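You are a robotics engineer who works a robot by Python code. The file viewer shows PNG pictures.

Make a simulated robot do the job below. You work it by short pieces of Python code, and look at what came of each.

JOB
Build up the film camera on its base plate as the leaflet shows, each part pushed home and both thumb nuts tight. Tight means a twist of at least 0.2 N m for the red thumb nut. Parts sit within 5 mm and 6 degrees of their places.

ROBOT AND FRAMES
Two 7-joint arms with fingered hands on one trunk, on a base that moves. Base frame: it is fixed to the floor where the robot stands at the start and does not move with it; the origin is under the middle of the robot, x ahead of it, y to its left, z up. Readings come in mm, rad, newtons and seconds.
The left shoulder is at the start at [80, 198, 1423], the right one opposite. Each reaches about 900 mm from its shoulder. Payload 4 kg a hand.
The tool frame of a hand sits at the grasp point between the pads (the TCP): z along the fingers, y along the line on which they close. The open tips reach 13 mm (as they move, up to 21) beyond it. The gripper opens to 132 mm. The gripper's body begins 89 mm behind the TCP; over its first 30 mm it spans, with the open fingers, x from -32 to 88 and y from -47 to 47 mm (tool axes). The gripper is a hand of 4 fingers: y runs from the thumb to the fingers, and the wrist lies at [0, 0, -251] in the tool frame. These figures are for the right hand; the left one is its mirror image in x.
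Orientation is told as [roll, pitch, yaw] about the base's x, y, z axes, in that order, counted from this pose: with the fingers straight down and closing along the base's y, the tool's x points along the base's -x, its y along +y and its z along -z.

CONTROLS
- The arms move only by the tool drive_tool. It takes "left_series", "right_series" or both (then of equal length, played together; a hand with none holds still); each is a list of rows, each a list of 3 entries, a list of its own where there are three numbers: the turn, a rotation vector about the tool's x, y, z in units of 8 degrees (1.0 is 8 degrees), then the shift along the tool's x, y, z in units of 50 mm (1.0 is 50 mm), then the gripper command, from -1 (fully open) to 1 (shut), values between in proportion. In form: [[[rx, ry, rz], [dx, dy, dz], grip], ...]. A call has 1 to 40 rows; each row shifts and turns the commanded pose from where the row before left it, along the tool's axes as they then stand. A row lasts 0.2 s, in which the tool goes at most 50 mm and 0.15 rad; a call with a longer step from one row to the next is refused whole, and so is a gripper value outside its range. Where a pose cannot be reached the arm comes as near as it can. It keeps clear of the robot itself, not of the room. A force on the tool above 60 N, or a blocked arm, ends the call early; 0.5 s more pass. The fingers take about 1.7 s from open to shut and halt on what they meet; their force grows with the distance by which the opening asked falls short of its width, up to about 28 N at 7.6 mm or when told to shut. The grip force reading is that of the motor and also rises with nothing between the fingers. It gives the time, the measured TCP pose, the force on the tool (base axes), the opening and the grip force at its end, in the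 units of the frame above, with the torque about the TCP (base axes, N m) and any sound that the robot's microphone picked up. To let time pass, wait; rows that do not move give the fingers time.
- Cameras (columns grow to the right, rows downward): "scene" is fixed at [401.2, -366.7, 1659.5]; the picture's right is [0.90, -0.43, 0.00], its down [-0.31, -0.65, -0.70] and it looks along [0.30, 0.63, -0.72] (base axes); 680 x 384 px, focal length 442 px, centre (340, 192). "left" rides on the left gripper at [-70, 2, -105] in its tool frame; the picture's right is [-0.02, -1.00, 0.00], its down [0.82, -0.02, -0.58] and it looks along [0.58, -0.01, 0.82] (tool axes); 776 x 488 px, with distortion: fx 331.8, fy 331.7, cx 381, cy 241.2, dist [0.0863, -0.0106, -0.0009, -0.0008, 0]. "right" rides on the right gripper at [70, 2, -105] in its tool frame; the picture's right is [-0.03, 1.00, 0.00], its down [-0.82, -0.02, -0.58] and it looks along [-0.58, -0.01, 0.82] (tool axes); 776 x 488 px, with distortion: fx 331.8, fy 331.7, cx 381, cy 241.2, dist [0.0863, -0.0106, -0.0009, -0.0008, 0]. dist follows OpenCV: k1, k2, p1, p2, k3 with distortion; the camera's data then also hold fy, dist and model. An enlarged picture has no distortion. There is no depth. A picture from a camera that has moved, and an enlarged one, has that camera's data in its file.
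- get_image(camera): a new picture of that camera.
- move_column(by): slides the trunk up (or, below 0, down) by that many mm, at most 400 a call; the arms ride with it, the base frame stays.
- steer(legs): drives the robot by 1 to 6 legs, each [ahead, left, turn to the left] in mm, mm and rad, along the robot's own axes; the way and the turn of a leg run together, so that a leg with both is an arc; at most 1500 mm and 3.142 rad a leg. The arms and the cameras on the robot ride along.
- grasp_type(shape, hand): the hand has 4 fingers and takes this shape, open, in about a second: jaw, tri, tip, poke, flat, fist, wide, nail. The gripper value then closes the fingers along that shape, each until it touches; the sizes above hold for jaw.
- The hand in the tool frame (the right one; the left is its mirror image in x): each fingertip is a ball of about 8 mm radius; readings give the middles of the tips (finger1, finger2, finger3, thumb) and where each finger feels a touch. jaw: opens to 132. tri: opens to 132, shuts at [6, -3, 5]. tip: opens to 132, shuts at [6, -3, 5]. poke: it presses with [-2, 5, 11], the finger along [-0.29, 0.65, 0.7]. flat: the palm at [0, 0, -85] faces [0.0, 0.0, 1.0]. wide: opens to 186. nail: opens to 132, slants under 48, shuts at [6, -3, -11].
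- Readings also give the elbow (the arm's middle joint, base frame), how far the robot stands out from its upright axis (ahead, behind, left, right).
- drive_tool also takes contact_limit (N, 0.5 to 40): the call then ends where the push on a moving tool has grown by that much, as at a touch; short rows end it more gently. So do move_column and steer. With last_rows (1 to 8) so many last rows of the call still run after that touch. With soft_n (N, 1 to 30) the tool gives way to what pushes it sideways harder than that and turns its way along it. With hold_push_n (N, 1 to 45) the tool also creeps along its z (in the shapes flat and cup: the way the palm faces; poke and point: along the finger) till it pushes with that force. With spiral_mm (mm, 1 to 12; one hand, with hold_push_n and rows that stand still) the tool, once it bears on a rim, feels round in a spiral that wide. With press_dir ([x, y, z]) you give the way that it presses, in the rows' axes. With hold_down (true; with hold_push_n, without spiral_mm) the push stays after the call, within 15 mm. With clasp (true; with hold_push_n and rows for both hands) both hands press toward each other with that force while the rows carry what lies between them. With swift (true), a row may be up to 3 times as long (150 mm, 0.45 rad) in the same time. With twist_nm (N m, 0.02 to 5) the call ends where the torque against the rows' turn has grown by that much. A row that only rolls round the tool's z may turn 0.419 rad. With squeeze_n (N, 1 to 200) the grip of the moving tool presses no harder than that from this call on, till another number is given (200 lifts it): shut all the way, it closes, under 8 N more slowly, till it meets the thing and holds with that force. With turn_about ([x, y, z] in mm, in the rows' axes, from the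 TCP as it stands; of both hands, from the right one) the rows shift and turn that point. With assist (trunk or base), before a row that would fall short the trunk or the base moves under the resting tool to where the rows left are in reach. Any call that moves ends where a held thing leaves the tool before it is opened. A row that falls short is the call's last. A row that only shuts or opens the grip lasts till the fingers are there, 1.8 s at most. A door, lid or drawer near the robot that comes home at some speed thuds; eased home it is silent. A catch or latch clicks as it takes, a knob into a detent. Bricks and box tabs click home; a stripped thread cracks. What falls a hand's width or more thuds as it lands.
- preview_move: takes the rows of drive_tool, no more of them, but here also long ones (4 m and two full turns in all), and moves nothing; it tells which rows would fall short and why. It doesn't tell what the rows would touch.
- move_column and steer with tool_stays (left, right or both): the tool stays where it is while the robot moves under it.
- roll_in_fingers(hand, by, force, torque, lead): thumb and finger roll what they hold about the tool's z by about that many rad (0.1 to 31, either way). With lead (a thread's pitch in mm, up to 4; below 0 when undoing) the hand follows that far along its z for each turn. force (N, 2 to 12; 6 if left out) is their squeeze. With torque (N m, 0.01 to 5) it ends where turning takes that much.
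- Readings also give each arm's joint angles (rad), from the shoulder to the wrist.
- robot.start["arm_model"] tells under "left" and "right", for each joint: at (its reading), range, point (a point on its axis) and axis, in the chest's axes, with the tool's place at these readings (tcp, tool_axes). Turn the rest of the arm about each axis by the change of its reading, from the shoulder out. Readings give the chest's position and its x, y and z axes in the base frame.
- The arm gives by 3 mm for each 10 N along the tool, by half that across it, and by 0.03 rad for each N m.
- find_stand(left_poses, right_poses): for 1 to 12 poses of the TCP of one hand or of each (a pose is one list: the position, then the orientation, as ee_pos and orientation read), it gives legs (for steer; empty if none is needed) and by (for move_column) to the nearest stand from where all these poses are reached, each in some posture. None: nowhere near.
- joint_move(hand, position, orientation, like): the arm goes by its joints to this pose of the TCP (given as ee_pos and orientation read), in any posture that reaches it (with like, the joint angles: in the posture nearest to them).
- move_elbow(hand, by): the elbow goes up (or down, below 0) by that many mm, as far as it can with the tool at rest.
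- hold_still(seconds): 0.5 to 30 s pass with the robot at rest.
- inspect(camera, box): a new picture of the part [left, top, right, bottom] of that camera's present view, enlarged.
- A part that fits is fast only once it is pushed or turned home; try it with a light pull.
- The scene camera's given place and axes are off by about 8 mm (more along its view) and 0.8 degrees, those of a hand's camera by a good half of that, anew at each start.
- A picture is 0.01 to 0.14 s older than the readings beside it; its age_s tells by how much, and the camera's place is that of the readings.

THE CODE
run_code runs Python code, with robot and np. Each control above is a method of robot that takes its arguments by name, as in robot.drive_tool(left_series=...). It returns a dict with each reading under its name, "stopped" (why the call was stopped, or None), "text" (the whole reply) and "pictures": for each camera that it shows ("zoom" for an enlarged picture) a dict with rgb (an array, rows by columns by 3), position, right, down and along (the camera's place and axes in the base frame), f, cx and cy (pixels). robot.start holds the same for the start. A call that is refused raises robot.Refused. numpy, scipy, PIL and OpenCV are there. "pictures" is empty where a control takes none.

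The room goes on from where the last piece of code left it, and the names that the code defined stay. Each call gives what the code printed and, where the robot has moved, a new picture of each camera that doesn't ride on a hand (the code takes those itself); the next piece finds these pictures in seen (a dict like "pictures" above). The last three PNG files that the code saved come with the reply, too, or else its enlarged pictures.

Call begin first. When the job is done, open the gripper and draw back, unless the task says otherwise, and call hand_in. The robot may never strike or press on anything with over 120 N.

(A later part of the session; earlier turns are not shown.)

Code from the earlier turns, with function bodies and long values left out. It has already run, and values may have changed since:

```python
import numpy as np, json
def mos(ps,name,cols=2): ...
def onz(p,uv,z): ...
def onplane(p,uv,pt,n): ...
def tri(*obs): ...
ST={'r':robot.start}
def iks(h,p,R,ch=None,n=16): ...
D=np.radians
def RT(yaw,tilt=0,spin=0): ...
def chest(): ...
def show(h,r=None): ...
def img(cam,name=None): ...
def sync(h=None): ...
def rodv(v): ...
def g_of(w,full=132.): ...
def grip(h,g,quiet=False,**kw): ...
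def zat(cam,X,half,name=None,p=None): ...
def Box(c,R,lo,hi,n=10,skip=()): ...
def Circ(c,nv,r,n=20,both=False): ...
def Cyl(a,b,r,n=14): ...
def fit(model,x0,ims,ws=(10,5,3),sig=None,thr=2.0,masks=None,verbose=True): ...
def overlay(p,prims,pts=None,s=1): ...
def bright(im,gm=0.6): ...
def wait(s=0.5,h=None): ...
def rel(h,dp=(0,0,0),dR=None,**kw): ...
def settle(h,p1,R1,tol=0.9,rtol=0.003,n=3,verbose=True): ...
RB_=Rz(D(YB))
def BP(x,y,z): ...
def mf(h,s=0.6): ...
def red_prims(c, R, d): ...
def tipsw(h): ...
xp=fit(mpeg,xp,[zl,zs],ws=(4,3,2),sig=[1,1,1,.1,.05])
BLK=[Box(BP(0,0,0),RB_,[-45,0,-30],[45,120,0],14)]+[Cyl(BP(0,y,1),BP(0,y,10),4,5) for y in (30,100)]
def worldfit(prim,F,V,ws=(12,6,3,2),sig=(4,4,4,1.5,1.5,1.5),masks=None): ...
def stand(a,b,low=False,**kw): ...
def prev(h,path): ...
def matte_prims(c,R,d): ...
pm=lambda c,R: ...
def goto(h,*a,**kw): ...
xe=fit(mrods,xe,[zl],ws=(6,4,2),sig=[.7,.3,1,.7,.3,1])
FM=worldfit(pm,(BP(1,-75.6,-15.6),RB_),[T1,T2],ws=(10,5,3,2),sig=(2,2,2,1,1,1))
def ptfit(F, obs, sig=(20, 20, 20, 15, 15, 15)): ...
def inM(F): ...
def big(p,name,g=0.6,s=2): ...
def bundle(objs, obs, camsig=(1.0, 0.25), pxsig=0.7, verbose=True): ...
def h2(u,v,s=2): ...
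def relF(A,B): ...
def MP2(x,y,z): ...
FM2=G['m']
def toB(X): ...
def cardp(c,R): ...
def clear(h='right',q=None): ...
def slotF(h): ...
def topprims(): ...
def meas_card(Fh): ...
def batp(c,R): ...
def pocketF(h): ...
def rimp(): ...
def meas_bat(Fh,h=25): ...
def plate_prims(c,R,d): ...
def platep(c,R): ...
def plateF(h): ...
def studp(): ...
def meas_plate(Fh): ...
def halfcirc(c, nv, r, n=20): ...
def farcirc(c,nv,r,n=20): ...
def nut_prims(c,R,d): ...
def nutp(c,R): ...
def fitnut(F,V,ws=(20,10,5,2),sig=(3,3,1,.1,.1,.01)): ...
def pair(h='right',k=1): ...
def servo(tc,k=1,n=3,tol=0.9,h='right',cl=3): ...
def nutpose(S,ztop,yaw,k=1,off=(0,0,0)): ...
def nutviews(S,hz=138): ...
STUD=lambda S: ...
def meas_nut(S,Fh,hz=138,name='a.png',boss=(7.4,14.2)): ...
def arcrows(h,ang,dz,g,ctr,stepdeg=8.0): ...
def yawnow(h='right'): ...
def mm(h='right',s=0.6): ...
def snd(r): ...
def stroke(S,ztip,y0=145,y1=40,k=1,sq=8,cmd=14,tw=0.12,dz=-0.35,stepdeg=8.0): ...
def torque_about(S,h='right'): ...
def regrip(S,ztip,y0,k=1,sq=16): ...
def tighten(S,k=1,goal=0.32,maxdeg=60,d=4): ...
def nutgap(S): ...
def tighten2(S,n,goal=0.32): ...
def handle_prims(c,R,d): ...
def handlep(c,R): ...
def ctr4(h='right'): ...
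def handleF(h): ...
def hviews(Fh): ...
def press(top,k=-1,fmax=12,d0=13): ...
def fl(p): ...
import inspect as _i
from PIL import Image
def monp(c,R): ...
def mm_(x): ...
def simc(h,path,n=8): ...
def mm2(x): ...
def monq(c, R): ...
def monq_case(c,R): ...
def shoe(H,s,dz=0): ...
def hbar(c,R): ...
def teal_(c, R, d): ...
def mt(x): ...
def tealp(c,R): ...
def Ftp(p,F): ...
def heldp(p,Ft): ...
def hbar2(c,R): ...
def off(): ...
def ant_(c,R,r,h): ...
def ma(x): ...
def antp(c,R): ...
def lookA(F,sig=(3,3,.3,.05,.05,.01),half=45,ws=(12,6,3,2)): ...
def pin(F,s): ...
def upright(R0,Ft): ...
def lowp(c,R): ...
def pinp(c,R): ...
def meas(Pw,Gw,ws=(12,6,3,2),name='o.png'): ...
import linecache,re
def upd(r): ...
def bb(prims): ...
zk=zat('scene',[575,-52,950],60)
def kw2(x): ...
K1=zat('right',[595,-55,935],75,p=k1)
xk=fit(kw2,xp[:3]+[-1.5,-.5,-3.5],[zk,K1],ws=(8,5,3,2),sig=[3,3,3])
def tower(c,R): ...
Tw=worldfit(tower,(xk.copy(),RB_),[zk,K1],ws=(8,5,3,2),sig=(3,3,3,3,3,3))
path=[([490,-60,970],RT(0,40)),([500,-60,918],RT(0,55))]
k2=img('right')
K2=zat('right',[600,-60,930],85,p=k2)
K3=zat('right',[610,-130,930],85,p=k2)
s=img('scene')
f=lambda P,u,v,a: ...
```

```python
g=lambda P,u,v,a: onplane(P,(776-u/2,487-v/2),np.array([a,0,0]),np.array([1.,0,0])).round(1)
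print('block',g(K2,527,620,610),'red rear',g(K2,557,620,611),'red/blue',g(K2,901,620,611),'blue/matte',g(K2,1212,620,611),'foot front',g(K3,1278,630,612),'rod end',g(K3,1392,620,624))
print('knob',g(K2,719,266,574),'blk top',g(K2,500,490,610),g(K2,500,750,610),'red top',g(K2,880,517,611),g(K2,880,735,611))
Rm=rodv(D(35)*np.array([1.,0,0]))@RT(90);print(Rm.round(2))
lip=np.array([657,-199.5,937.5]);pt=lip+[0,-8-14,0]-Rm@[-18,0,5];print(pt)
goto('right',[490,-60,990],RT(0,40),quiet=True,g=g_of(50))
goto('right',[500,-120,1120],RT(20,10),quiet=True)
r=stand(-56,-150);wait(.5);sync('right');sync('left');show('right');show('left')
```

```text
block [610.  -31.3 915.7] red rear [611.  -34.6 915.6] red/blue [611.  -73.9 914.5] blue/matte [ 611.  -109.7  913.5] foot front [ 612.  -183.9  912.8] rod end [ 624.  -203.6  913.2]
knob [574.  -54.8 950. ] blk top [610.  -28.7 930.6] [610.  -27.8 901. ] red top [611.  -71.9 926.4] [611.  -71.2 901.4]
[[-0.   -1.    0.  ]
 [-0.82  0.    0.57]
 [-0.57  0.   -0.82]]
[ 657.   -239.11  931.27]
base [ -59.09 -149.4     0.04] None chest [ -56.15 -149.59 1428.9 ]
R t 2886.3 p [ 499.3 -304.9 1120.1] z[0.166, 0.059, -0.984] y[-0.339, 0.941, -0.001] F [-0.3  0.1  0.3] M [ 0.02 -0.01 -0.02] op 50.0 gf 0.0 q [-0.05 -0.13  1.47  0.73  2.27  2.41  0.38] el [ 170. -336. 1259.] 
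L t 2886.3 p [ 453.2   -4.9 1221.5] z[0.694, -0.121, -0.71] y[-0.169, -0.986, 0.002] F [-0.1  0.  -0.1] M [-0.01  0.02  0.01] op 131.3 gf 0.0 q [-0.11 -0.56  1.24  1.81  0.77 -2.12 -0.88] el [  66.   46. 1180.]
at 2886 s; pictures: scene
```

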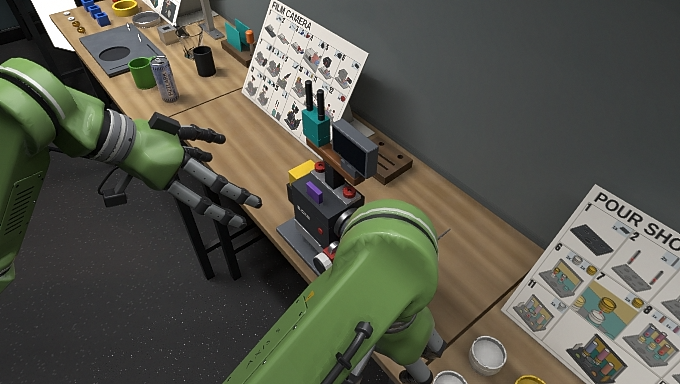

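```python
goto('left',[400,-20,1110],RT(-10,48,180),quiet=True)
goto('right',[520,-340,1100],RT(45,0),quiet=True)
r=stand(55,-150);wait(.5);sync('right');sync('left');show('right');show('left')
lp=[([505,-35,1000],RT(-5,52,180)),([505,-40,935],RT(-5,55,180))]
simc('left',lp);prev('left',lp)
lip=np.array([657,-202,937.]);pt=lip+[0,-8-18,0]-Rm@[-18,0,5]
rp=[([650,-320,1040],rodv(D(20)*np.array([1.,0,0]))@RT(90)),(pt+[0,-15,30],Rm),(pt,Rm)]
simc('right',rp);prev('right',rp)
```

```text
base [  49.91 -149.63    0.27] None chest [  58.78 -147.45 1428.7 ]
R t 2891.9 p [ 632.4 -341.9 1099.6] z[-0.003, -0.001, -1.0] y[-0.709, 0.706, 0.001] F [-0.2  0.3 -0.4] M [ 0.03 -0.02 -0.01] op 50.0 gf 0.1 q [-0.    0.16  1.37  0.35  2.22  2.42 -0.13] el [ 330. -344. 1294.] 
L t 2891.9 p [ 514.8  -20.8 1110.1] z[0.732, -0.126, -0.67] y[-0.169, -0.986, 0.001] F [ 0.8  0.1 -0.5] M [ 0.01 -0.01 -0.01] op 131.3 gf 0.1 q [-0.2  -0.77  0.8   2.12  0.44 -1.57 -1.08] el [  60.   66. 1141.] 
  sim [ 505.  -35. 1000.] [-0.38 -0.74  0.5   2.   -0.01 -1.04 -0.92] el [  23.   95. 1134.] err 0.000 body 265
  sim [505. -40. 935.] [-0.42 -0.67  0.35  1.85 -0.25 -0.75 -0.82] el [  22.  100. 1126.] err 0.001 body 255
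  sim [ 505.  -35. 1000.] [-0.38 -0.74  0.5   2.   -0.01 -1.04 -0.92] el [  23.   95. 1134.] err 0.000
  sim [505. -40. 935.] [-0.42 -0.67  0.35  1.85 -0.25 -0.75 -0.82] el [  22.  100. 1126.] err 0.001
4 every row is in reach
  sim [ 650. -320. 1040.] [ 0.12  0.24  1.14  0.33  2.74  2.17 -0.82] el [ 345. -369. 1270.] err 0.000 flag 188
  sim [ 657.   -260.61  960.77] [ 0.09  0.59 -0.02  1.21  2.83  2.32 -0.83] el [ 347. -363. 1167.] err 0.126 flag 131
  sim [ 657.   -245.61  930.77] [ 0.05  0.77 -0.42  1.39  2.83  2.25 -0.77] el [ 342. -354. 1163.] err 0.186 flag 106
  sim [ 650. -320. 1040.] [ 0.12  0.24  1.14  0.33  2.74  2.17 -0.82] el [ 345. -369. 1270.] err 0.000
  sim [ 657.   -260.61  960.77] [ 0.09  0.59 -0.02  1.21  2.83  2.32 -0.83] el [ 347. -363. 1167.] err 0.126
  sim [ 657.   -245.61  930.77] [ 0.05  0.77 -0.42  1.39  2.83  2.25 -0.77] el [ 342. -354. 1163.] err 0.186
8 right hand would fall short: row 7, 8 (row 7: joint 5 at its end (1 is at the shoulder); short by 31.0 mm and 0.087 rad; another posture of the arm reaches the last pose; with assist the robot looks for a place from which the rows are in reach)
at 2892 s; pictures: scene
```

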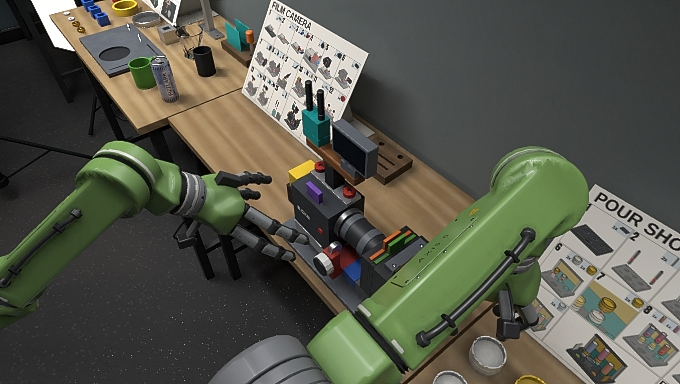

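```python
np.set_printoptions(linewidth=160)
for tl,lean in [(35,0),(28,0),(25,0),(30,10),(28,20)]:
    R=rodv(D(-lean)*np.array([0,1.,0]))@rodv(D(tl)*np.array([1.,0,0]))@RT(90);p=lip+[0,-8,0]-R@[-18,0,5]
    print(tl,lean,R[:,2].round(2));simc('right',[([650,-320,1040],rodv(D(20)*np.array([1.,0,0]))@RT(90)),(p,R)])
c,Rc=chest()
for db,dz in [(0,0),(0,-150),(-100,0),(100,0),(150,-100)]:
    qs=iks('right',pt,Rm,ch=(c+[0,db,dz],Rc),n=24);print(db,dz,[q.round(1) for q in qs][:5])
```

```text
35 0 [ 0.    0.57 -0.82]
  sim [ 650. -320. 1040.] [ 0.12  0.24  1.14  0.33  2.74  2.17 -0.82] el [ 345. -369. 1270.] err 0.000 flag 188
  sim [ 657.   -227.61  930.77] [ 0.02  0.53  0.04  1.2   2.83  2.25 -0.73] el [ 339. -347. 1161.] err 0.205 flag 93
28 0 [ 0.    0.47 -0.88]
  sim [ 650. -320. 1040.] [ 0.12  0.24  1.14  0.33  2.74  2.17 -0.82] el [ 345. -369. 1270.] err 0.000 flag 188
  sim [ 657.   -228.24  932.96] [-0.02  0.79 -0.42  1.34  2.83  2.11 -0.65] el [ 347. -339. 1167.] err 0.095 flag 71
25 0 [ 0.    0.42 -0.91]
  sim [ 650. -320. 1040.] [ 0.12  0.24  1.14  0.33  2.74  2.17 -0.82] el [ 345. -369. 1270.] err 0.000 flag 188
  sim [ 657.   -228.43  933.92] [-0.03  0.68 -0.21  1.23  2.83  2.09 -0.63] el [ 348. -337. 1165.] err 0.047 flag 65
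30 10 [ 0.15  0.5  -0.85]
  sim [ 650. -320. 1040.] [ 0.12  0.24  1.14  0.33  2.74  2.17 -0.82] el [ 345. -369. 1270.] err 0.000 flag 188
  sim [ 657.81 -228.09  932.4 ] [-0.04  0.68 -0.42  1.55  2.83  2.05 -0.64] el [ 316. -337. 1144.] err 0.168 flag 68
28 20 [ 0.3   0.47 -0.83]
  sim [ 650. -320. 1040.] [ 0.12  0.24  1.14  0.33  2.74  2.17 -0.82] el [ 345. -369. 1270.] err 0.000 flag 188
  sim [ 658.38 -228.24  933.21] [-0.08  0.57 -0.42  1.72  2.83  1.9  -0.56] el [ 284. -332. 1126.] err 0.193 flag 53
0 0 [array([ 0.1,  0.8, -0.3,  1.1,  1.3, -2. , -2.6]), array([ 0.1,  0.6, -0. ,  1. ,  1.3, -2. , -2.6]), array([ 0.1,  0.5,  0.4,  0.7,  1.2, -1.9, -2.6]), array([ 0.1,  0.5,  0.2,  0.8,  1.2, -1.9, -2.6]), array([ 0.1,  0.6, -0. ,  1. ,  1.3, -2. , -2.6])]
0 -150 [array([ 0.1,  0.3,  1.3,  0.1,  1.3, -2.1, -2.5]), array([ 0.1,  0.4,  0.5,  1. ,  1.6, -2.5, -2. ]), array([ 0.1,  0.9, -0.4,  1.6,  2.7,  2.6, -0.9]), array([ 0.1,  0.4,  0.6,  0.9,  2.8,  2.5, -0.8]), array([ 0.1,  0.9, -0.4,  1.6,  2.7,  2.6, -0.9])]
-100 0 [array([-0.1,  0.6,  0.1,  0.9,  1.2, -1.8, -2.5]), array([-0.1,  0.4,  0.7,  0.3,  1.1, -1.6, -2.7]), array([-0.1,  0.5,  0.2,  0.8,  1.2, -1.8, -2.5]), array([-0.1,  0.6, -0.1,  1. ,  1.2, -1.8, -2.5]), array([-0.1,  0.7, -0.1,  1. ,  1.2, -1.8, -2.5])]
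100 0 [array([ 0.3,  0.7,  0.1,  0.8,  1.3, -2.1, -2.7]), array([ 0.3,  0.8, -0.2,  0.9,  1.3, -2.1, -2.7])]
150 -100 [array([ 0.4,  0.7,  0.1,  1. ,  2.7,  2.5, -1.2]), array([ 0.4,  0.6,  0.2,  0.9,  1.6, -2.5, -2.3]), array([ 0.4,  0.6,  0.3,  0.9,  1.6, -2.5, -2.3]), array([ 0.4,  0.6,  0.5,  0.7,  1.5, -2.4, -2.4]), array([ 0.4,  0.6,  0.3,  0.8,  2.8,  2.5, -1.2])]
at 2892 s; pictures: none, as the robot has not moved
```

```python
goto('right',[650,-335,1040],rodv(D(20)*np.array([1.,0,0]))@RT(90),quiet=True)
goto('left',[490,-35,990],RT(-5,52,180),quiet=True)
r=upd(robot.move_column(by=-170,tool_stays='both'));print(r['stopped'],r['text'].split('\n')[0][:200])
wait(.5);sync('right');sync('left');show('right');show('left')
Rm=rodv(D(30)*np.array([1.,0,0]))@RT(90)
pt=lip+[0,-8-18,0]-Rm@[-18,0,5]
rp=[(pt+[0,-15,30],Rm),(pt,Rm),(pt+[0,26,0],Rm),(pt+[28,26,-24],Rm),(pt+[-28,26,-24],Rm)]
simc('right',rp);prev('right',rp)
simc('left',lp[1:]);prev('left',lp[1:])
```

```text
None t: 2899.4
R t 2900.0 p [ 649.4 -335.5 1041.9] z[-0.002, 0.344, -0.939] y[-1.0, -0.002, 0.002] F [-0.   0.3  0.4] M [ 0.01 -0.03  0.  ] op 50.0 gf 0.0 q [ 0.15  0.32  1.3   0.26  2.54  2.48 -1.  ] el [ 351. -377. 1219.] 
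L t 2900.0 p [486.9 -32.8 991.3] z[0.783, -0.07, -0.618] y[-0.09, -0.996, -0.001] F [ 1.1 -0.4 -0.4] M [-0.01  0.01  0.02] op 131.3 gf 0.1 q [-0.4  -0.75  0.52  2.28  0.13 -1.4  -0.88] el [  21.   96. 1039.] 
  sim [ 657.   -261.09  962.33] [ 0.08  0.31  0.85  0.67  2.83  2.31 -0.79] el [ 354. -362. 1138.] err 0.001 flag 121
  sim [ 657.   -246.09  932.33] [ 0.05  0.4   0.51  0.94  2.83  2.32 -0.76] el [ 354. -356. 1103.] err 0.000 flag 101
  sim [ 657.   -220.09  932.33] [ 0.    0.44  0.38  1.05  2.83  2.32 -0.7 ] el [ 355. -345. 1094.] err 0.001 flag 76
  sim [ 685.   -220.09  908.33] [-0.01  0.8  -0.21  1.23  2.83  2.25 -0.68] el [ 378. -342. 1096.] err 0.048 flag 67
  sim [ 629.   -220.09  908.33] [ 0.01  0.6  -0.19  1.51  2.79  2.39 -0.73] el [ 330. -345. 1055.] err 0.037 flag 68
  sim [ 657.   -261.09  962.33] [ 0.08  0.31  0.85  0.67  2.83  2.31 -0.79] el [ 354. -362. 1138.] err 0.001
  sim [ 657.   -246.09  932.33] [ 0.05  0.4   0.51  0.94  2.83  2.32 -0.76] el [ 354. -356. 1103.] err 0.000
  sim [ 657.   -220.09  932.33] [ 0.    0.44  0.38  1.05  2.83  2.32 -0.7 ] el [ 355. -345. 1094.] err 0.001
  sim [ 685.   -220.09  908.33] [-0.01  0.8  -0.21  1.23  2.83  2.25 -0.68] el [ 378. -342. 1096.] err 0.048
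  sim [ 629.   -220.09  908.33] [ 0.01  0.6  -0.19  1.51  2.79  2.39 -0.73] el [ 330. -345. 1055.] err 0.037
6 right hand would fall short: row 5 (row 5: joint 5 at its end (1 is at the shoulder); short by 12.0 mm and 0.0 rad; another posture of the arm reaches the last pose; with assist the robot looks for a place from which the rows are in reach)
  sim [505. -40. 935.] [-0.42 -0.68  0.38  2.15 -0.04 -1.09 -0.88] el [  22.  100. 1032.] err 0.001 body 255
  sim [505. -40. 935.] [-0.42 -0.68  0.38  2.15 -0.04 -1.09 -0.88] el [  22.  100. 1032.] err 0.001
1 every row is in reach
at 2900 s; pictures: scene
```

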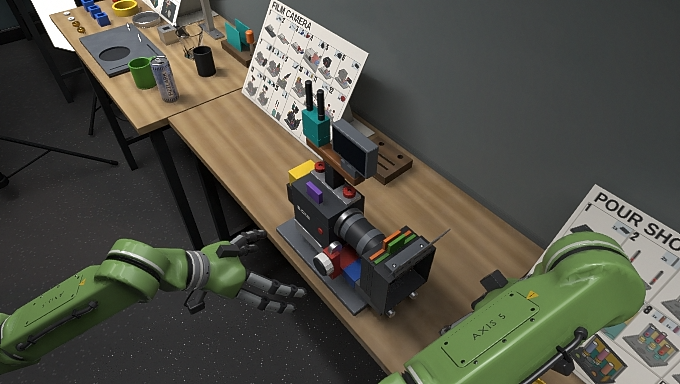

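```python
goto('left',[505,-40,935],RT(-5,55,180),quiet=True)
r=upd(robot.move_column(by=-90,tool_stays='both'));print(r['stopped'])
wait(.5);sync('right');sync('left');show('right');show('left')
simc('right',rp);prev('right',rp)
L0=zat('left',[610,-60,925],85);Image.fromarray(np.ascontiguousarray(bright(L0['rgb'])[::-1,::-1])).save('a.png')
```

```text
None
R t 2904.7 p [ 649.9 -335.6 1042. ] z[-0.002, 0.344, -0.939] y[-1.0, -0.002, 0.002] F [-0.2 -0.7  0.3] M [-0.01 -0.02  0.03] op 50.0 gf 0.2 q [ 0.15  0.49  1.4   0.09  2.38  2.7  -1.13] el [ 361. -377. 1192.] 
L t 2904.7 p [505.8 -36.8 935.2] z[0.816, -0.076, -0.574] y[-0.09, -0.996, 0.004] F [0.2 0.1 0.2] M [ 0.    0.   -0.02] op 131.3 gf 0.1 q [-0.4  -0.62  0.42  2.35  0.15 -1.45 -0.88] el [ 45.  87. 942.] 
  sim [ 657.   -261.09  962.33] [ 0.08  0.33  1.14  0.45  2.74  2.46 -0.84] el [ 359. -363. 1110.] err 0.000 flag 119
  sim [ 657.   -246.09  932.33] [ 0.05  0.3   1.08  0.5   2.8   2.36 -0.77] el [ 356. -356. 1093.] err 0.000 flag 101
  sim [ 657.   -220.09  932.33] [ 0.    0.3   1.07  0.52  2.82  2.33 -0.7 ] el [ 356. -345. 1090.] err 0.000 flag 76
  sim [ 685.   -220.09  908.33] [ 0.    0.49  0.67  0.71  2.83  2.32 -0.7 ] el [ 383. -345. 1069.] err 0.000 flag 72
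  sim [ 629.   -220.09  908.33] [ 0.    0.2   0.88  0.89  2.74  2.48 -0.76] el [ 334. -345. 1040.] err 0.000 flag 72
  sim [ 657.   -261.09  962.33] [ 0.08  0.33  1.14  0.45  2.74  2.46 -0.84] el [ 359. -363. 1110.] err 0.000
  sim [ 657.   -246.09  932.33] [ 0.05  0.3   1.08  0.5   2.8   2.36 -0.77] el [ 356. -356. 1093.] err 0.000
  sim [ 657.   -220.09  932.33] [ 0.    0.3   1.07  0.52  2.82  2.33 -0.7 ] el [ 356. -345. 1090.] err 0.000
  sim [ 685.   -220.09  908.33] [ 0.    0.49  0.67  0.71  2.83  2.32 -0.7 ] el [ 383. -345. 1069.] err 0.000
  sim [ 629.   -220.09  908.33] [ 0.    0.2   0.88  0.89  2.74  2.48 -0.76] el [ 334. -345. 1040.] err 0.000
6 every row is in reach
at 2905 s; pictures: scene, a.png
```

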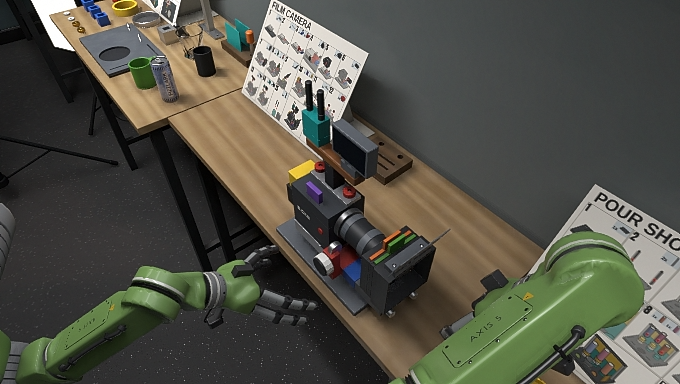

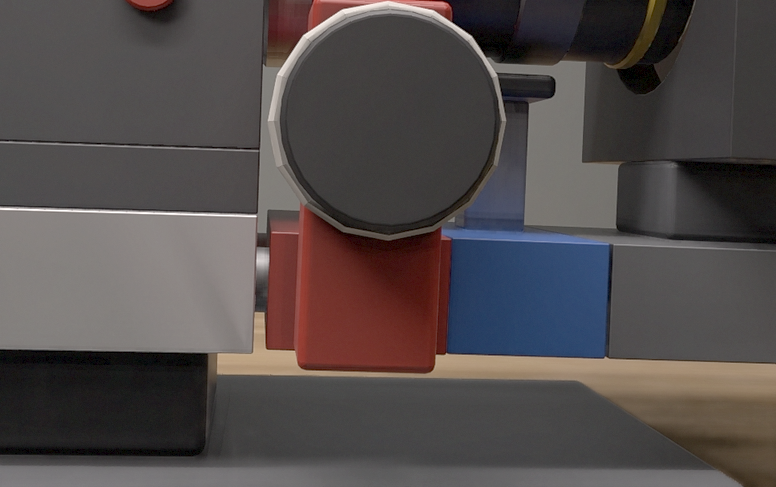

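```python
r=goto('right',pt+[0,-15,30],Rm,g=g_of(30),step=15,quiet=True,contact_limit=3);assert not r['stopped']
r=goto('right',pt,Rm,step=6,quiet=True,contact_limit=3);assert not r['stopped']
settle('right',pt,Rm);wait(.5)
FMn=(np.array([656.7,-109.9,912.]),FM[1])
p1=img('right');L1=zat('left',[640,-200,930],75);S1=zat('scene',[650,-200,930],70)
Fq=worldfit(pm,FMn,[L1,S1],ws=(6,3,2),sig=(1,2,2,1,.5,.5));print(Fq[0],Fq[0]+Fq[1]@[0,-91.8,24.4],pair('right',-1))
mos([bright(overlay(p1,pm(*Fq))),np.ascontiguousarray(bright(overlay(L1,pm(*Fq),tipsw('right')))[::-1,::-1]),bright(overlay(S1,pm(*Fq),tipsw('right')))],'o.png')
```

```text
R t 2912.8 p [ 657.3 -245.6  933.8] z[-0.003, 0.504, -0.864] y[-1.0, -0.004, 0.001] F [1.  0.3 0.1] M [ 0.01 -0.    0.  ] op 30.8 gf 0.1 q [ 0.06  0.3   1.04  0.56  2.78  2.4  -0.79] el [ 356. -359. 1088.] 
fit [-1.03  0.51  1.62  0.83 -0.4   0.79] sd [0.11 0.08 0.07 0.06 0.05 0.09] n 130 inl 80
[ 655.67 -109.39  913.62] [ 657.68 -201.33  937.41] [ 657.3  -227.52  938.45]
at 2913 s; pictures: scene, o.png
```

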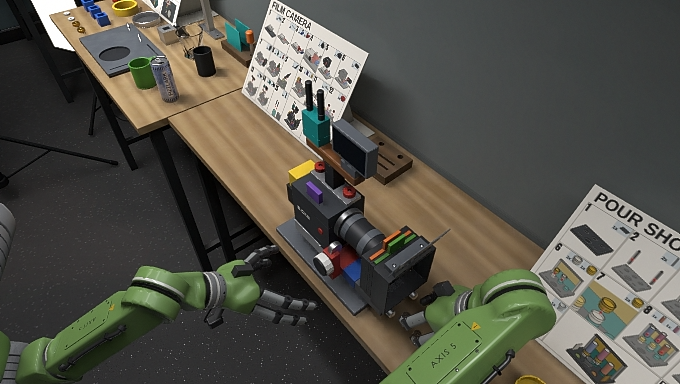

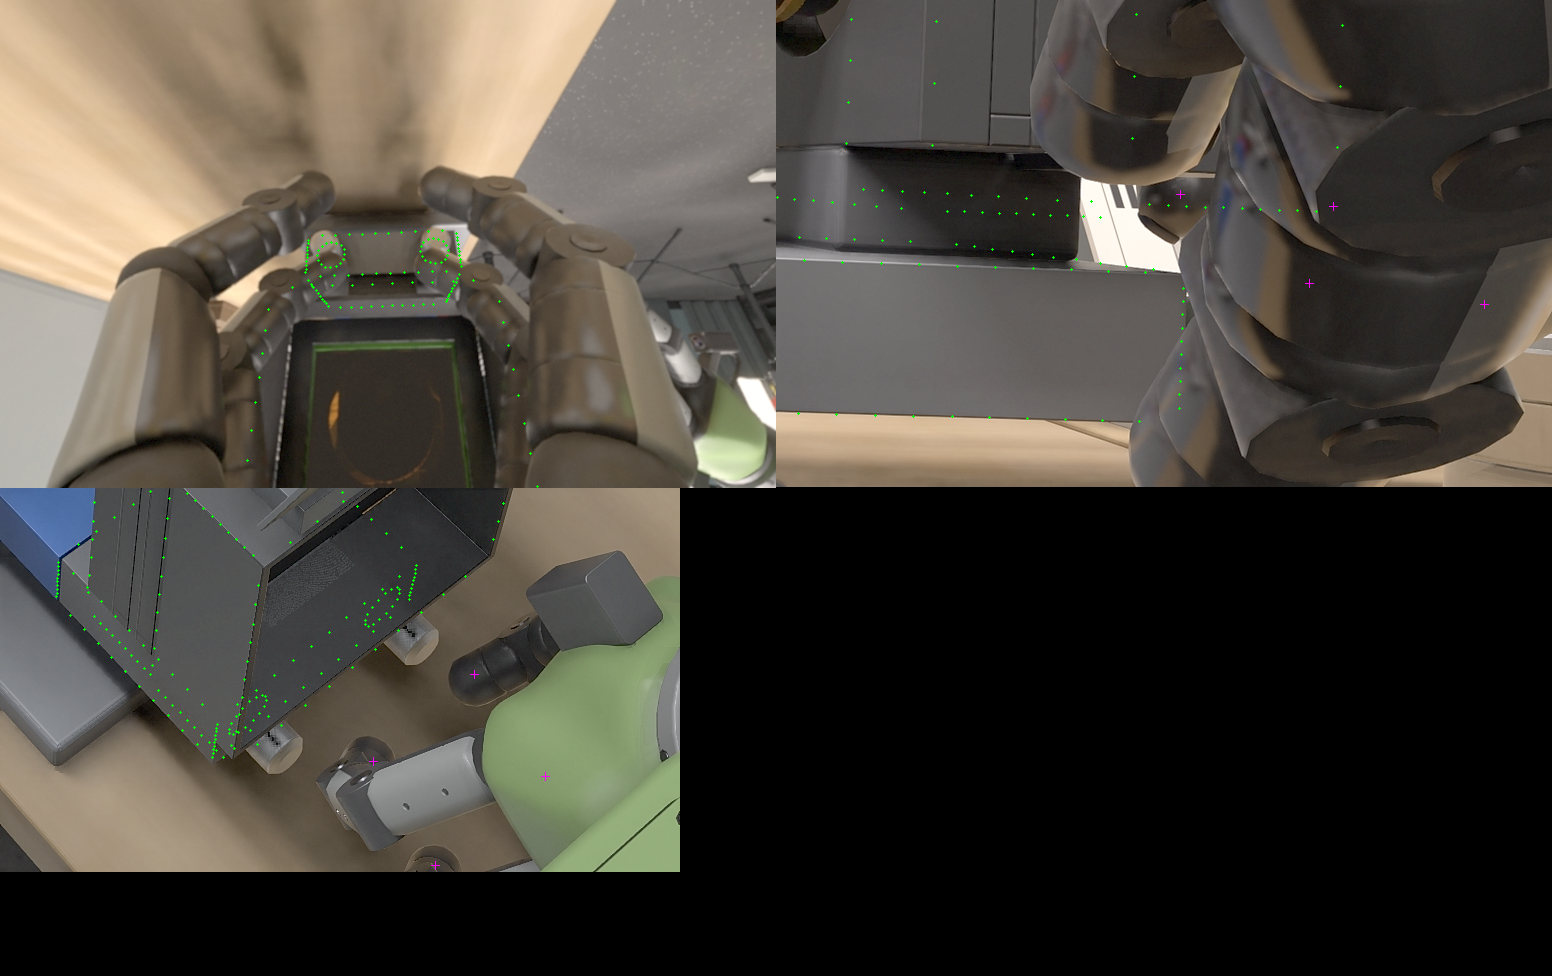

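```python
print(g(K3,835,328,603),g(K3,1155,352,601))
R1=zat('right',[657,-200,940],60,p=p1)
Image.fromarray(bright(overlay(R1,[],s=2),0.5)).save('a.png')
print(onplane(S1,(234,757-488),np.array([601.5,0,0]),np.array([1.,0,0])),onplane(S1,(494,556-488),np.array([713.5,0,0]),np.array([1.,0,0])),onplane(S1,(267,567-488),np.array([601.5,0,0]),np.array([1.,0,0])))
print(onplane(S1,(287,757-488),np.array([0,0,912.]),np.array([0,0,1.])),onplane(S1,(424,648-488),np.array([0,0,912.]),np.array([0,0,1.])))
```

```text
[ 603.  -132.7  946.4] [ 601.  -165.8  942.7]
[ 601.5  -203.43  943.34] [ 713.5  -202.01  940.92] [ 601.5  -205.13 1048.61]
[ 627.54 -202.46  912.  ] [ 687.86 -201.69  912.  ]
at 2913 s; pictures: a.png
```

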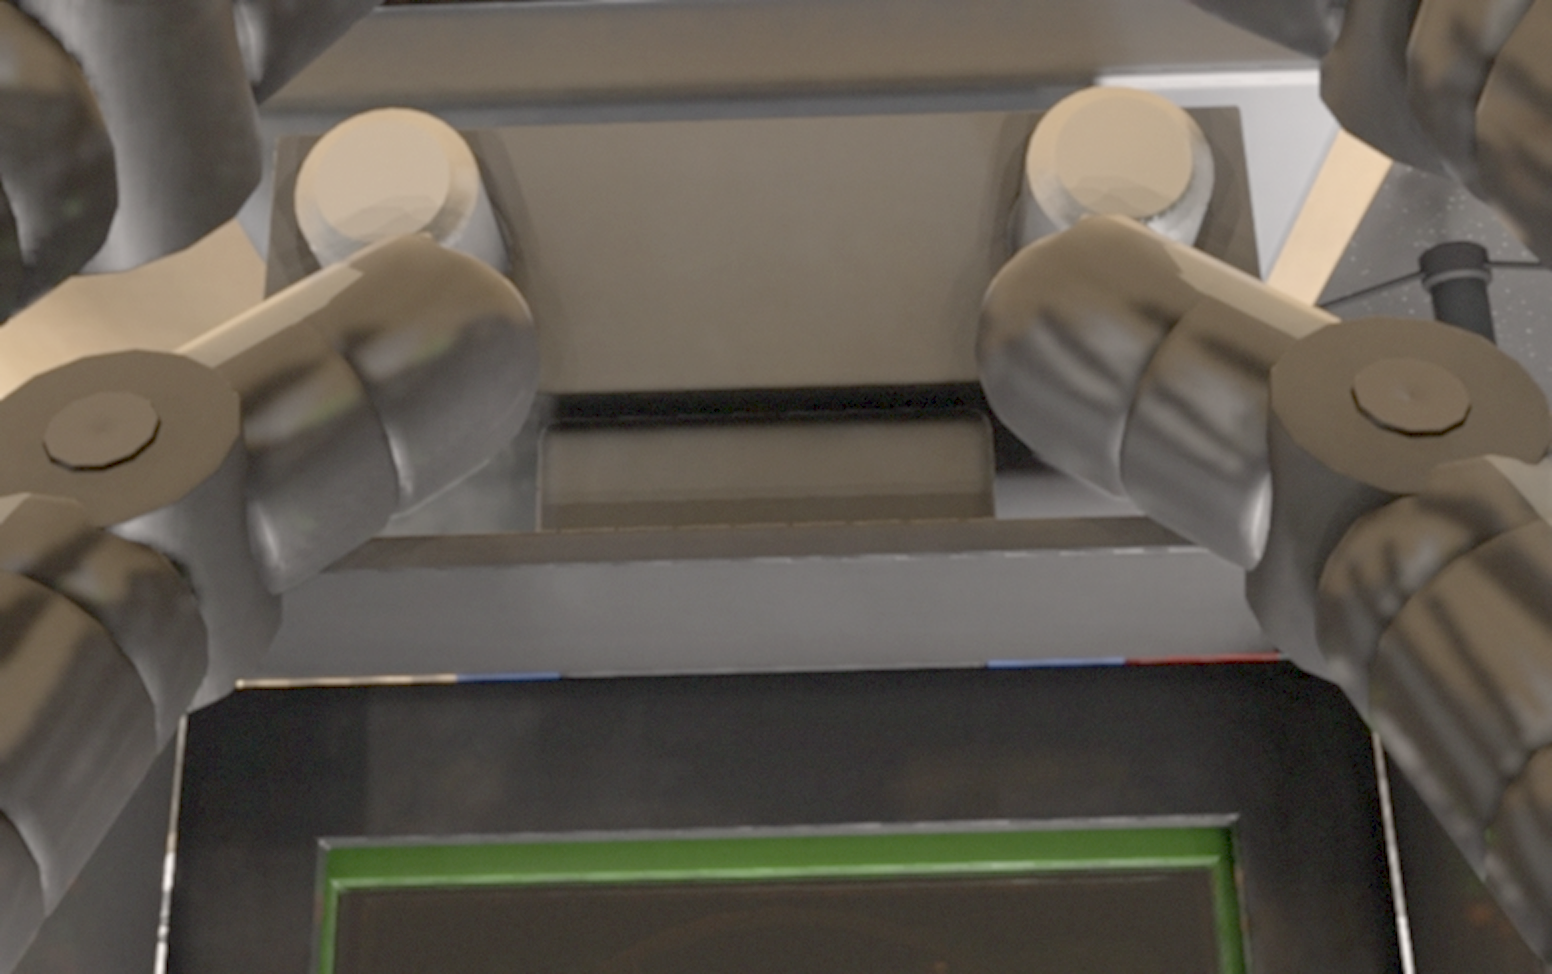

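```python
gb=lambda P,u,v,b: onplane(P,(u/2,v/2),np.array([0,b,0]),np.array([0,1.,0])).round(1)
print(gb(R1,776,524,-203),gb(R1,776,558,-203),gb(R1,380,180,-203),gb(R1,1122,158,-203))
zl_=(gb(R1,776,524,-203)[2]+gb(R1,776,558,-203)[2])/2
e=np.array([657.5,-216,zl_])-pair('right',-1);print(e)
rel('right',e,step=2,quiet=True,contact_limit=2);wait(.5);print(pair('right',-1))
r=rel('right',[0,12,0],step=1,quiet=True,contact_limit=3);print(r['stopped'] is not None,pair('right',-1),mf('right'),ST['r'].get('right_touch'))
L2=zat('left',[610,-60,925],85);S2=zat('scene',[650,-200,930],70)
mos([np.ascontiguousarray(bright(L2['rgb'])[::-1,::-1]),bright(S2['rgb'])],'o.png')
```

```text
[ 657.  -203.   943.3] [ 657.  -203.   945.9] [ 688.2 -203.   914. ] [ 628.4 -203.   913.9]
[ 0.2  11.52  6.15]
[ 657.71 -213.83  943.65]
R t 2917.8 p [ 658.8 -226.8  939.5] z[-0.002, 0.506, -0.863] y[-1.0, -0.004, 0.0] F [-1.1 -1.3  0.7] M [ 0.01  0.01 -0.03] op 30.4 gf 0.1 q [ 0.02  0.32  1.03  0.57  2.79  2.4  -0.75] el [ 356. -348. 1086.] STOP stopped in row 8 (right hand): the force on the tool changed by as much as was asked; the commanded pose now lies on the row's line, as far along as the tool got
True [ 659.13 -208.72  943.88] [ 0.03 -0.77  0.51] [None, [-25.2, 22.2, 8.3], None, None]
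at 2918 s; pictures: scene, o.png
```

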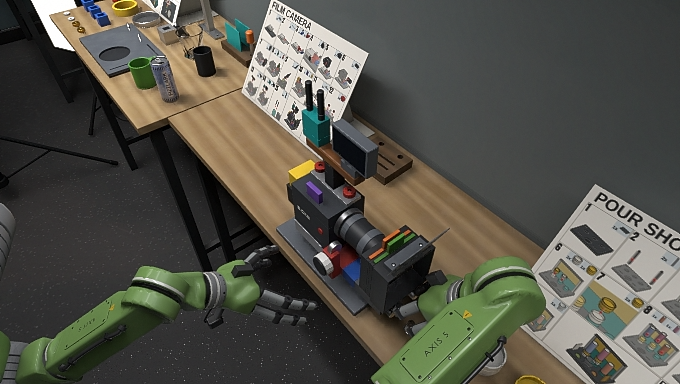

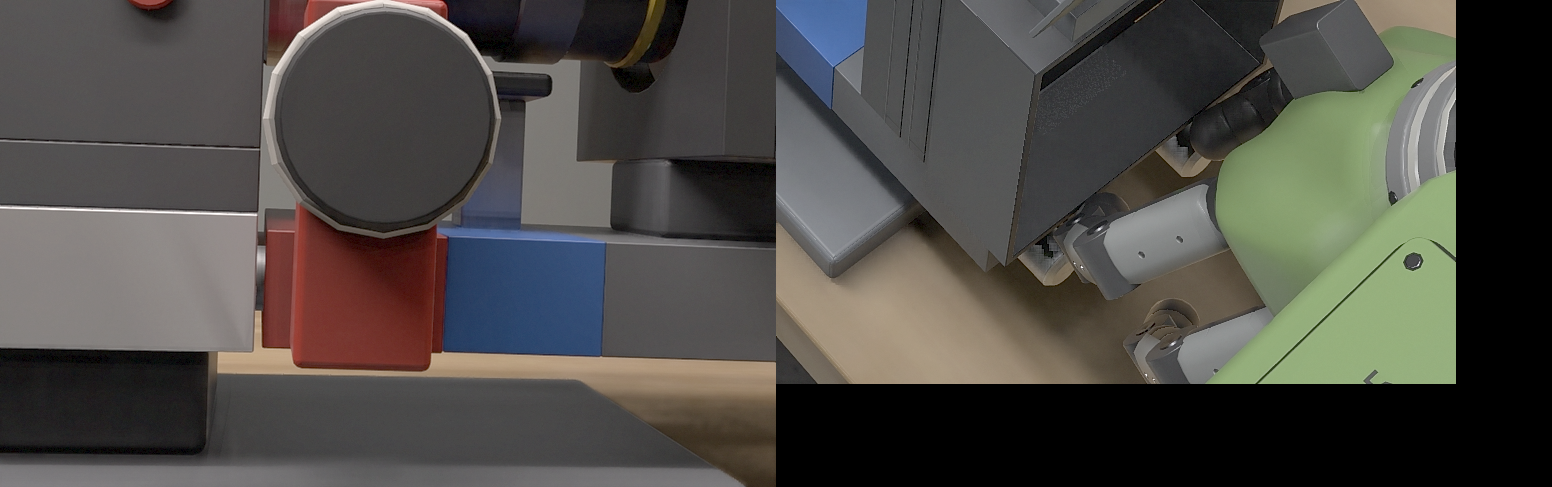

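```python
ims=[]
for i in range(7):
    rel('right',[0,1.2,0],step=1,quiet=True);f=mf('right');print(pair('right',-1).round(1),f,ST['r'].get('right_touch'))
    L=zat('left',[610,-45,920],40);ims.append(np.ascontiguousarray(bright(L['rgb'])[::-1,::-1])[:,150:550])
    if f[1]<-7.5:break
mos(ims,'o.png',4)
```

```text
[ 659.1 -209.1  943. ] [-0.2  -2.16 -0.03] [None, [-25.0, 22.6, 9.1], [-24.8, -22.7, 9.5], None]
[ 658.8 -207.3  942.5] [ 0.2  -2.44  0.31] [None, [-25.0, 23.0, 7.4], [-25.4, -23.1, 8.1], None]
[ 656.9 -207.3  942.7] [ 0.36 -3.34 -0.23] [None, [-24.7, 22.3, 8.6], [-24.5, -22.6, 8.9], None]
[ 657.3 -207.2  942.4] [-0.06 -5.39  1.06] [None, [-23.8, 23.0, 9.4], [-25.3, -22.9, 9.0], None]
[ 657.8 -207.1  942.8] [ 0.67 -7.2   0.22] [None, [-24.1, 22.1, 9.2], [-24.9, -22.9, 9.7], None]
[ 657.5 -206.7  942.8] [ 1.2  -8.64  0.79] [None, [-24.2, 22.5, 8.6], [-25.3, -23.2, 9.1], None]
at 2926 s; pictures: scene, o.png
```

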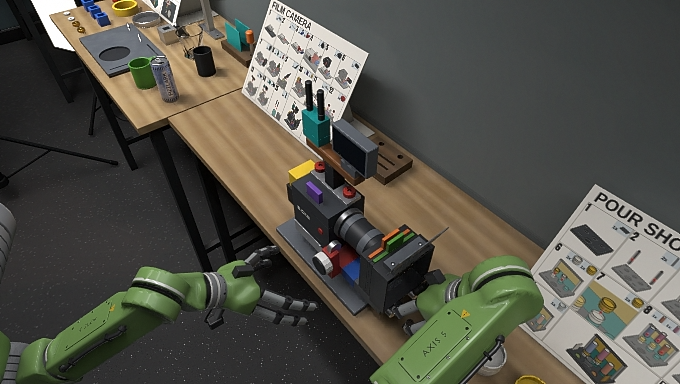

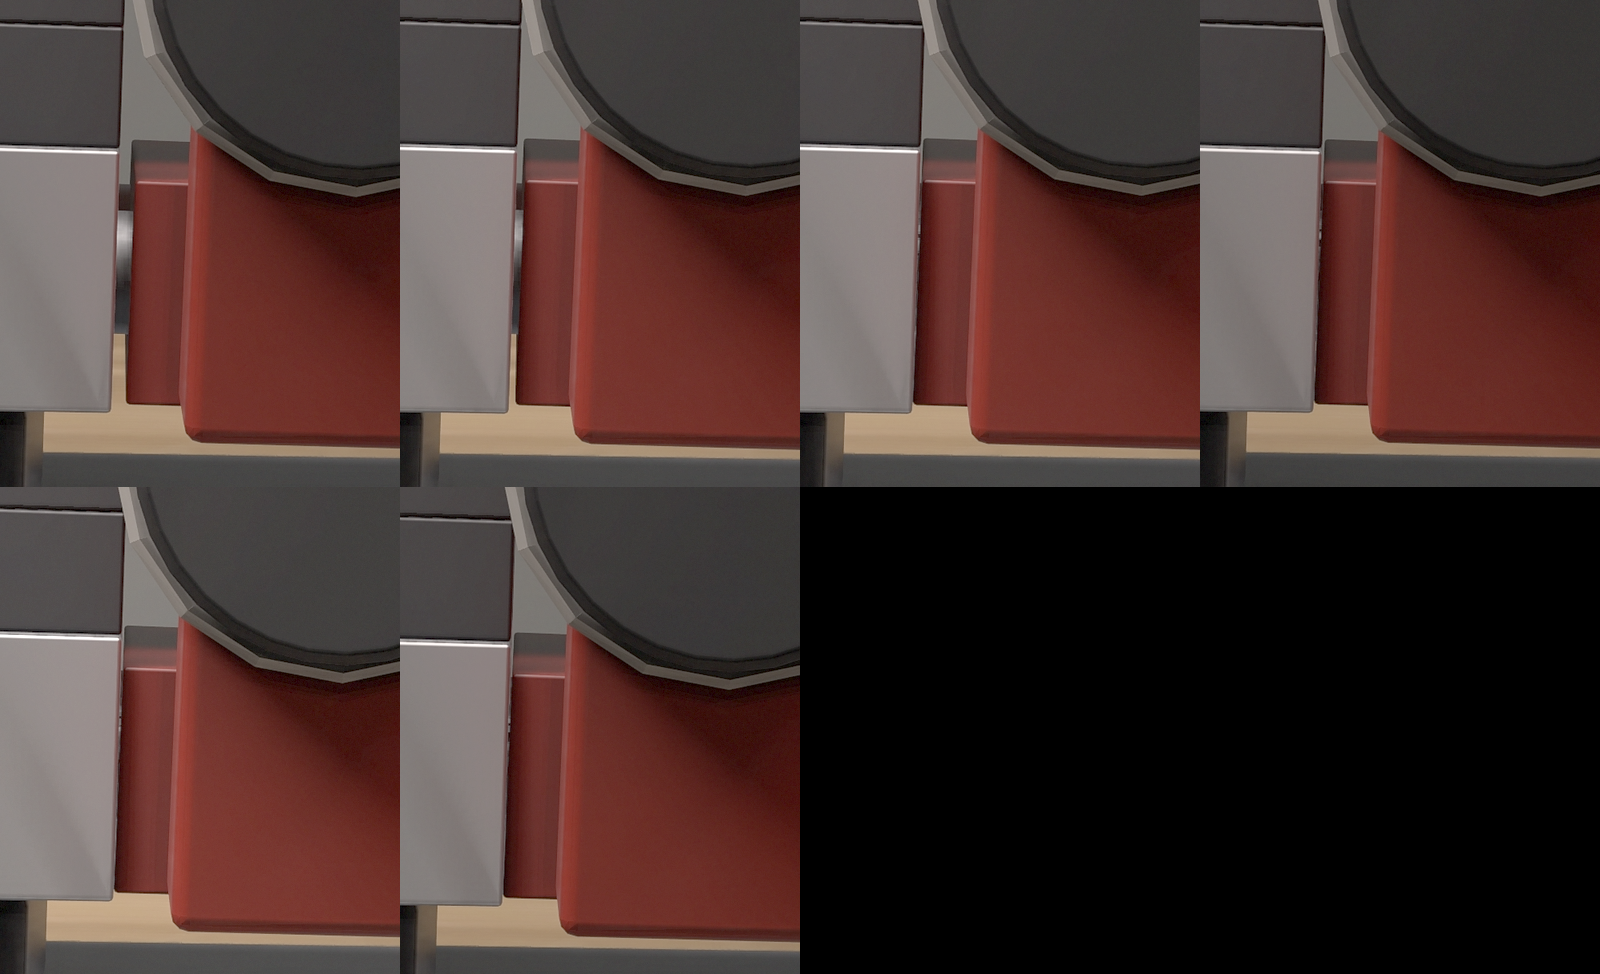

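```python
rel('right',[0,-18,0],step=3,quiet=True);grip('right',g_of(44),quiet=True);wait(.5)
S3=zat('scene',[650,-200,930],70)
e=np.array([658.2,-217,913.5])-pair('right',-1);print(e)
r=rel('right',e,step=4,quiet=True,contact_limit=2);assert not r['stopped'];wait(.5)
e=np.array([658.2,-214,913.5])-pair('right',-1);rel('right',e,step=2,quiet=True,contact_limit=2);wait(.5);print(tipsw('right').round(1))
R2=zat('right',[657,-200,915],60)
r=rel('right',[0,8,0],step=1,quiet=True,contact_limit=2.5);print(r['stopped'] is not None,pair('right',-1),mf('right'),ST['r'].get('right_touch'))
for i in range(9):
    rel('right',[0,1.3,0],step=1,quiet=True);f=mf('right');print(tipsw('right')[1:3,1].round(1),f,ST['r'].get('right_touch'))
    if f[1]<-10:break
R3=zat('right',[657,-200,915],60)
rel('right',[0,-22,0],step=3,quiet=True);wait(.5)
S4=zat('scene',[650,-200,930],70)
mos([bright(q['rgb']) for q in (R2,R3,S3,S4)],'o.png')
```

```text
[ -0.28   2.77 -30.31]
[[ 627.9 -246.2  894. ]
 [ 627.3 -214.9  912.3]
 [ 687.5 -214.8  912.5]
 [ 687.7 -246.7  894.1]]
R t 2933.7 p [ 658.3 -230.8  908.7] z[-0.002, 0.504, -0.864] y[-1.0, -0.005, 0.0] F [-0.5 -1.   0. ] M [-0.01  0.01  0.03] op 43.9 gf 0.0 q [ 0.03  0.3   0.97  0.6   2.83  2.33 -0.73] el [ 352. -353. 1074.] STOP stopped in row 4 (right hand): the force on the tool changed by as much as was asked; the commanded pose now lies on the row's line, as far along as the tool got
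True [ 658.51 -212.79  913.51] [ 0.31 -0.41  0.03] [None, [-23.3, 29.8, 13.2], None, None]
[-211.8 -212.7] [ 0.15 -3.22  0.51] [None, [-23.3, 29.8, 14.5], None, None]
[-211.6 -211.5] [-0.22 -5.53 -0.17] [None, [-23.0, 29.9, 13.9], None, None]
[-211.3 -211.2] [-0.29 -9.31  2.28] [None, [-22.9, 29.6, 13.8], [-22.8, -30.0, 13.5], None]
[-210.2 -210.3] [-0.46 -8.51  0.03] [None, [-22.7, 29.6, 14.8], [-22.6, -30.2, 14.0], None]
[-209.7 -210.8] [ -0.13 -10.75   0.48] [None, [-22.9, 29.7, 15.3], [-22.9, -29.7, 15.6], None]
at 2944 s; pictures: scene, o.png
```

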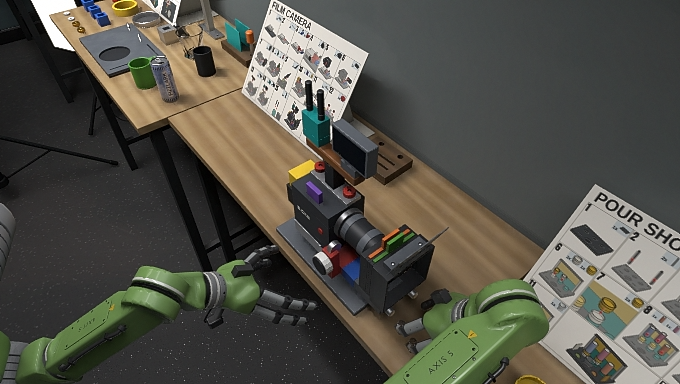

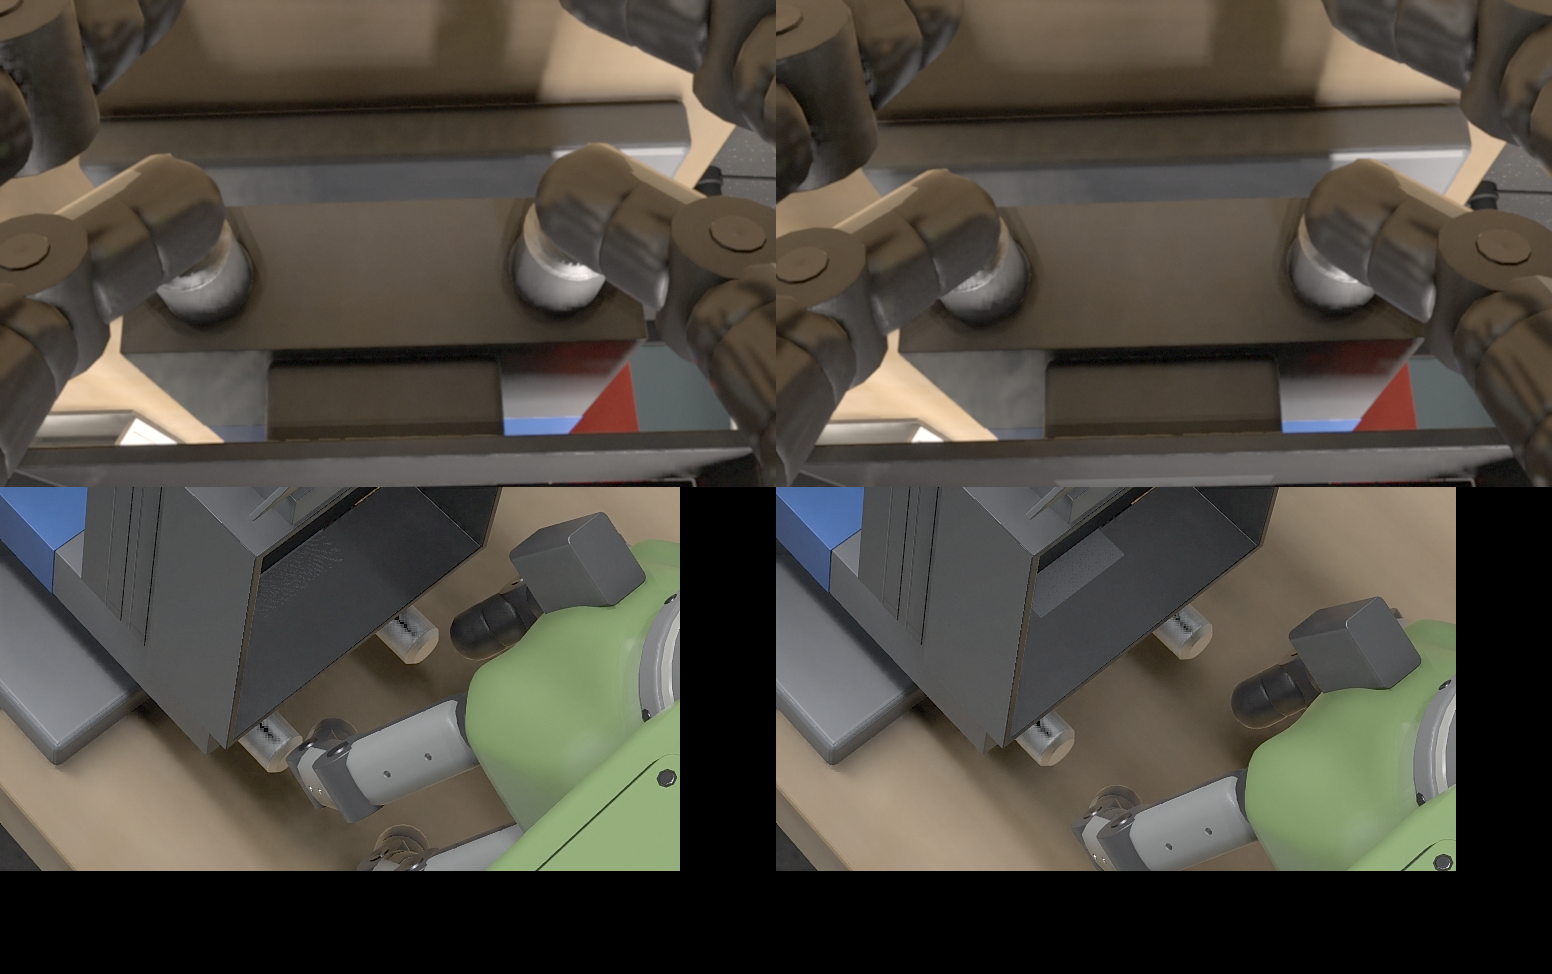

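```python
def rodm(x):
    o=[]
    for k,a in enumerate((628.0,688.2)):
        e=np.array([a,x[k],x[2+k]]);o+=[Cyl(e+[0,1.5,0],e+[0,7,.1],7.5,6),Circ(e+[0,1.5,0],[0,-1,0],7.5,20),Circ(e,[0,-1,0],6,20)]
    return o
def rods(S): return fit(rodm,[-201,-201,912.5,912.5],[S],ws=(8,4,2),sig=[3,3,.2,.2],verbose=False)[:2].round(2)
print(rods(S1),rods(S3),rods(S4))
grip('right',g_of(0),squeeze_n=10,quiet=True)
SS=[]
for a in (628.2,688.2):
    e=np.array([a,-222,914])-pair('right',-1);r=rel('right',e,step=6,quiet=True,contact_limit=2);wait(.5)
    e=np.array([a,-214,914])-pair('right',-1);r=rel('right',e,step=2,quiet=True,contact_limit=2);wait(.5)
    r=rel('right',[0,8,0],step=1,quiet=True,contact_limit=2.5);print(r['stopped'] is not None,pair('right',-1),mf('right'))
    for i in range(9):
        rel('right',[0,1.3,0],step=1,quiet=True);f=mf('right');print(pair('right',-1).round(1),f,ST['r'].get('right_touch'))
        if f[1]<-10:break
    rel('right',[0,-24,0],step=3,quiet=True);wait(.5)
    S=zat('scene',[650,-200,930],70);SS.append(S);print(rods(S))
mos([bright(overlay(q,rodm([*rods(q),912.5,912.5]))) for q in SS],'o.png')
```

```text
[-203.23 -202.78] [-202.95 -202.74] [-200.74 -200.89]
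R t 2952.0 p [ 628.2 -228.6  909.4] z[0.001, 0.504, -0.864] y[-1.0, 0.004, 0.001] F [-0.7 -0.9 -0.7] M [ 0.01 -0.03 -0.01] op 0.0 gf 10.5 q [ 0.02  0.14  1.08  0.7   2.79  2.39 -0.74] el [ 327. -350. 1060.] STOP stopped in row 8 (right hand): the force on the tool changed by as much as was asked; the commanded pose now lies on the row's line, as far along as the tool got
True [ 628.18 -210.61  913.76] [-0.31 -1.51 -0.63]
[ 628.3 -210.5  913.9] [-0.57 -4.54 -0.64] None
[ 628.3 -210.4  913.7] [-0.71 -6.82 -0.87] None
[ 628.4 -210.3  913.9] [ -1.21 -10.45  -2.03] None
[-200.58 -200.89]
R t 2965.8 p [ 687.2 -228.1  908.4] z[-0.001, 0.502, -0.865] y[-1.0, 0.002, 0.003] F [-0.1 -1.7  0.5] M [-0.03  0.02 -0.03] op 0.0 gf 10.5 q [ 0.02  0.47  0.8   0.56  2.87  2.26 -0.7 ] el [ 381. -347. 1084.] STOP stopped in row 7 (right hand): the force on the tool changed by as much as was asked; the commanded pose now lies on the row's line, as far along as the tool got
True [ 687.23 -210.08  912.73] [ 0.1  -1.6  -0.89]
[ 687.2 -207.1  912.8] [-0.2  -3.09 -2.02] None
[ 687.3 -206.8  912.5] [-0.73 -4.36 -1.1 ] None
[ 687.6 -206.7  912.4] [-0.85 -7.03 -0.77] None
[ 688.4 -209.   912.6] [-1.22 -9.65 -1.09] None
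[ 688.5 -208.9  912.6] [ -1.63 -12.    -0.89] None
[-200.51 -199.97]
at 2975 s; pictures: scene, o.png
```

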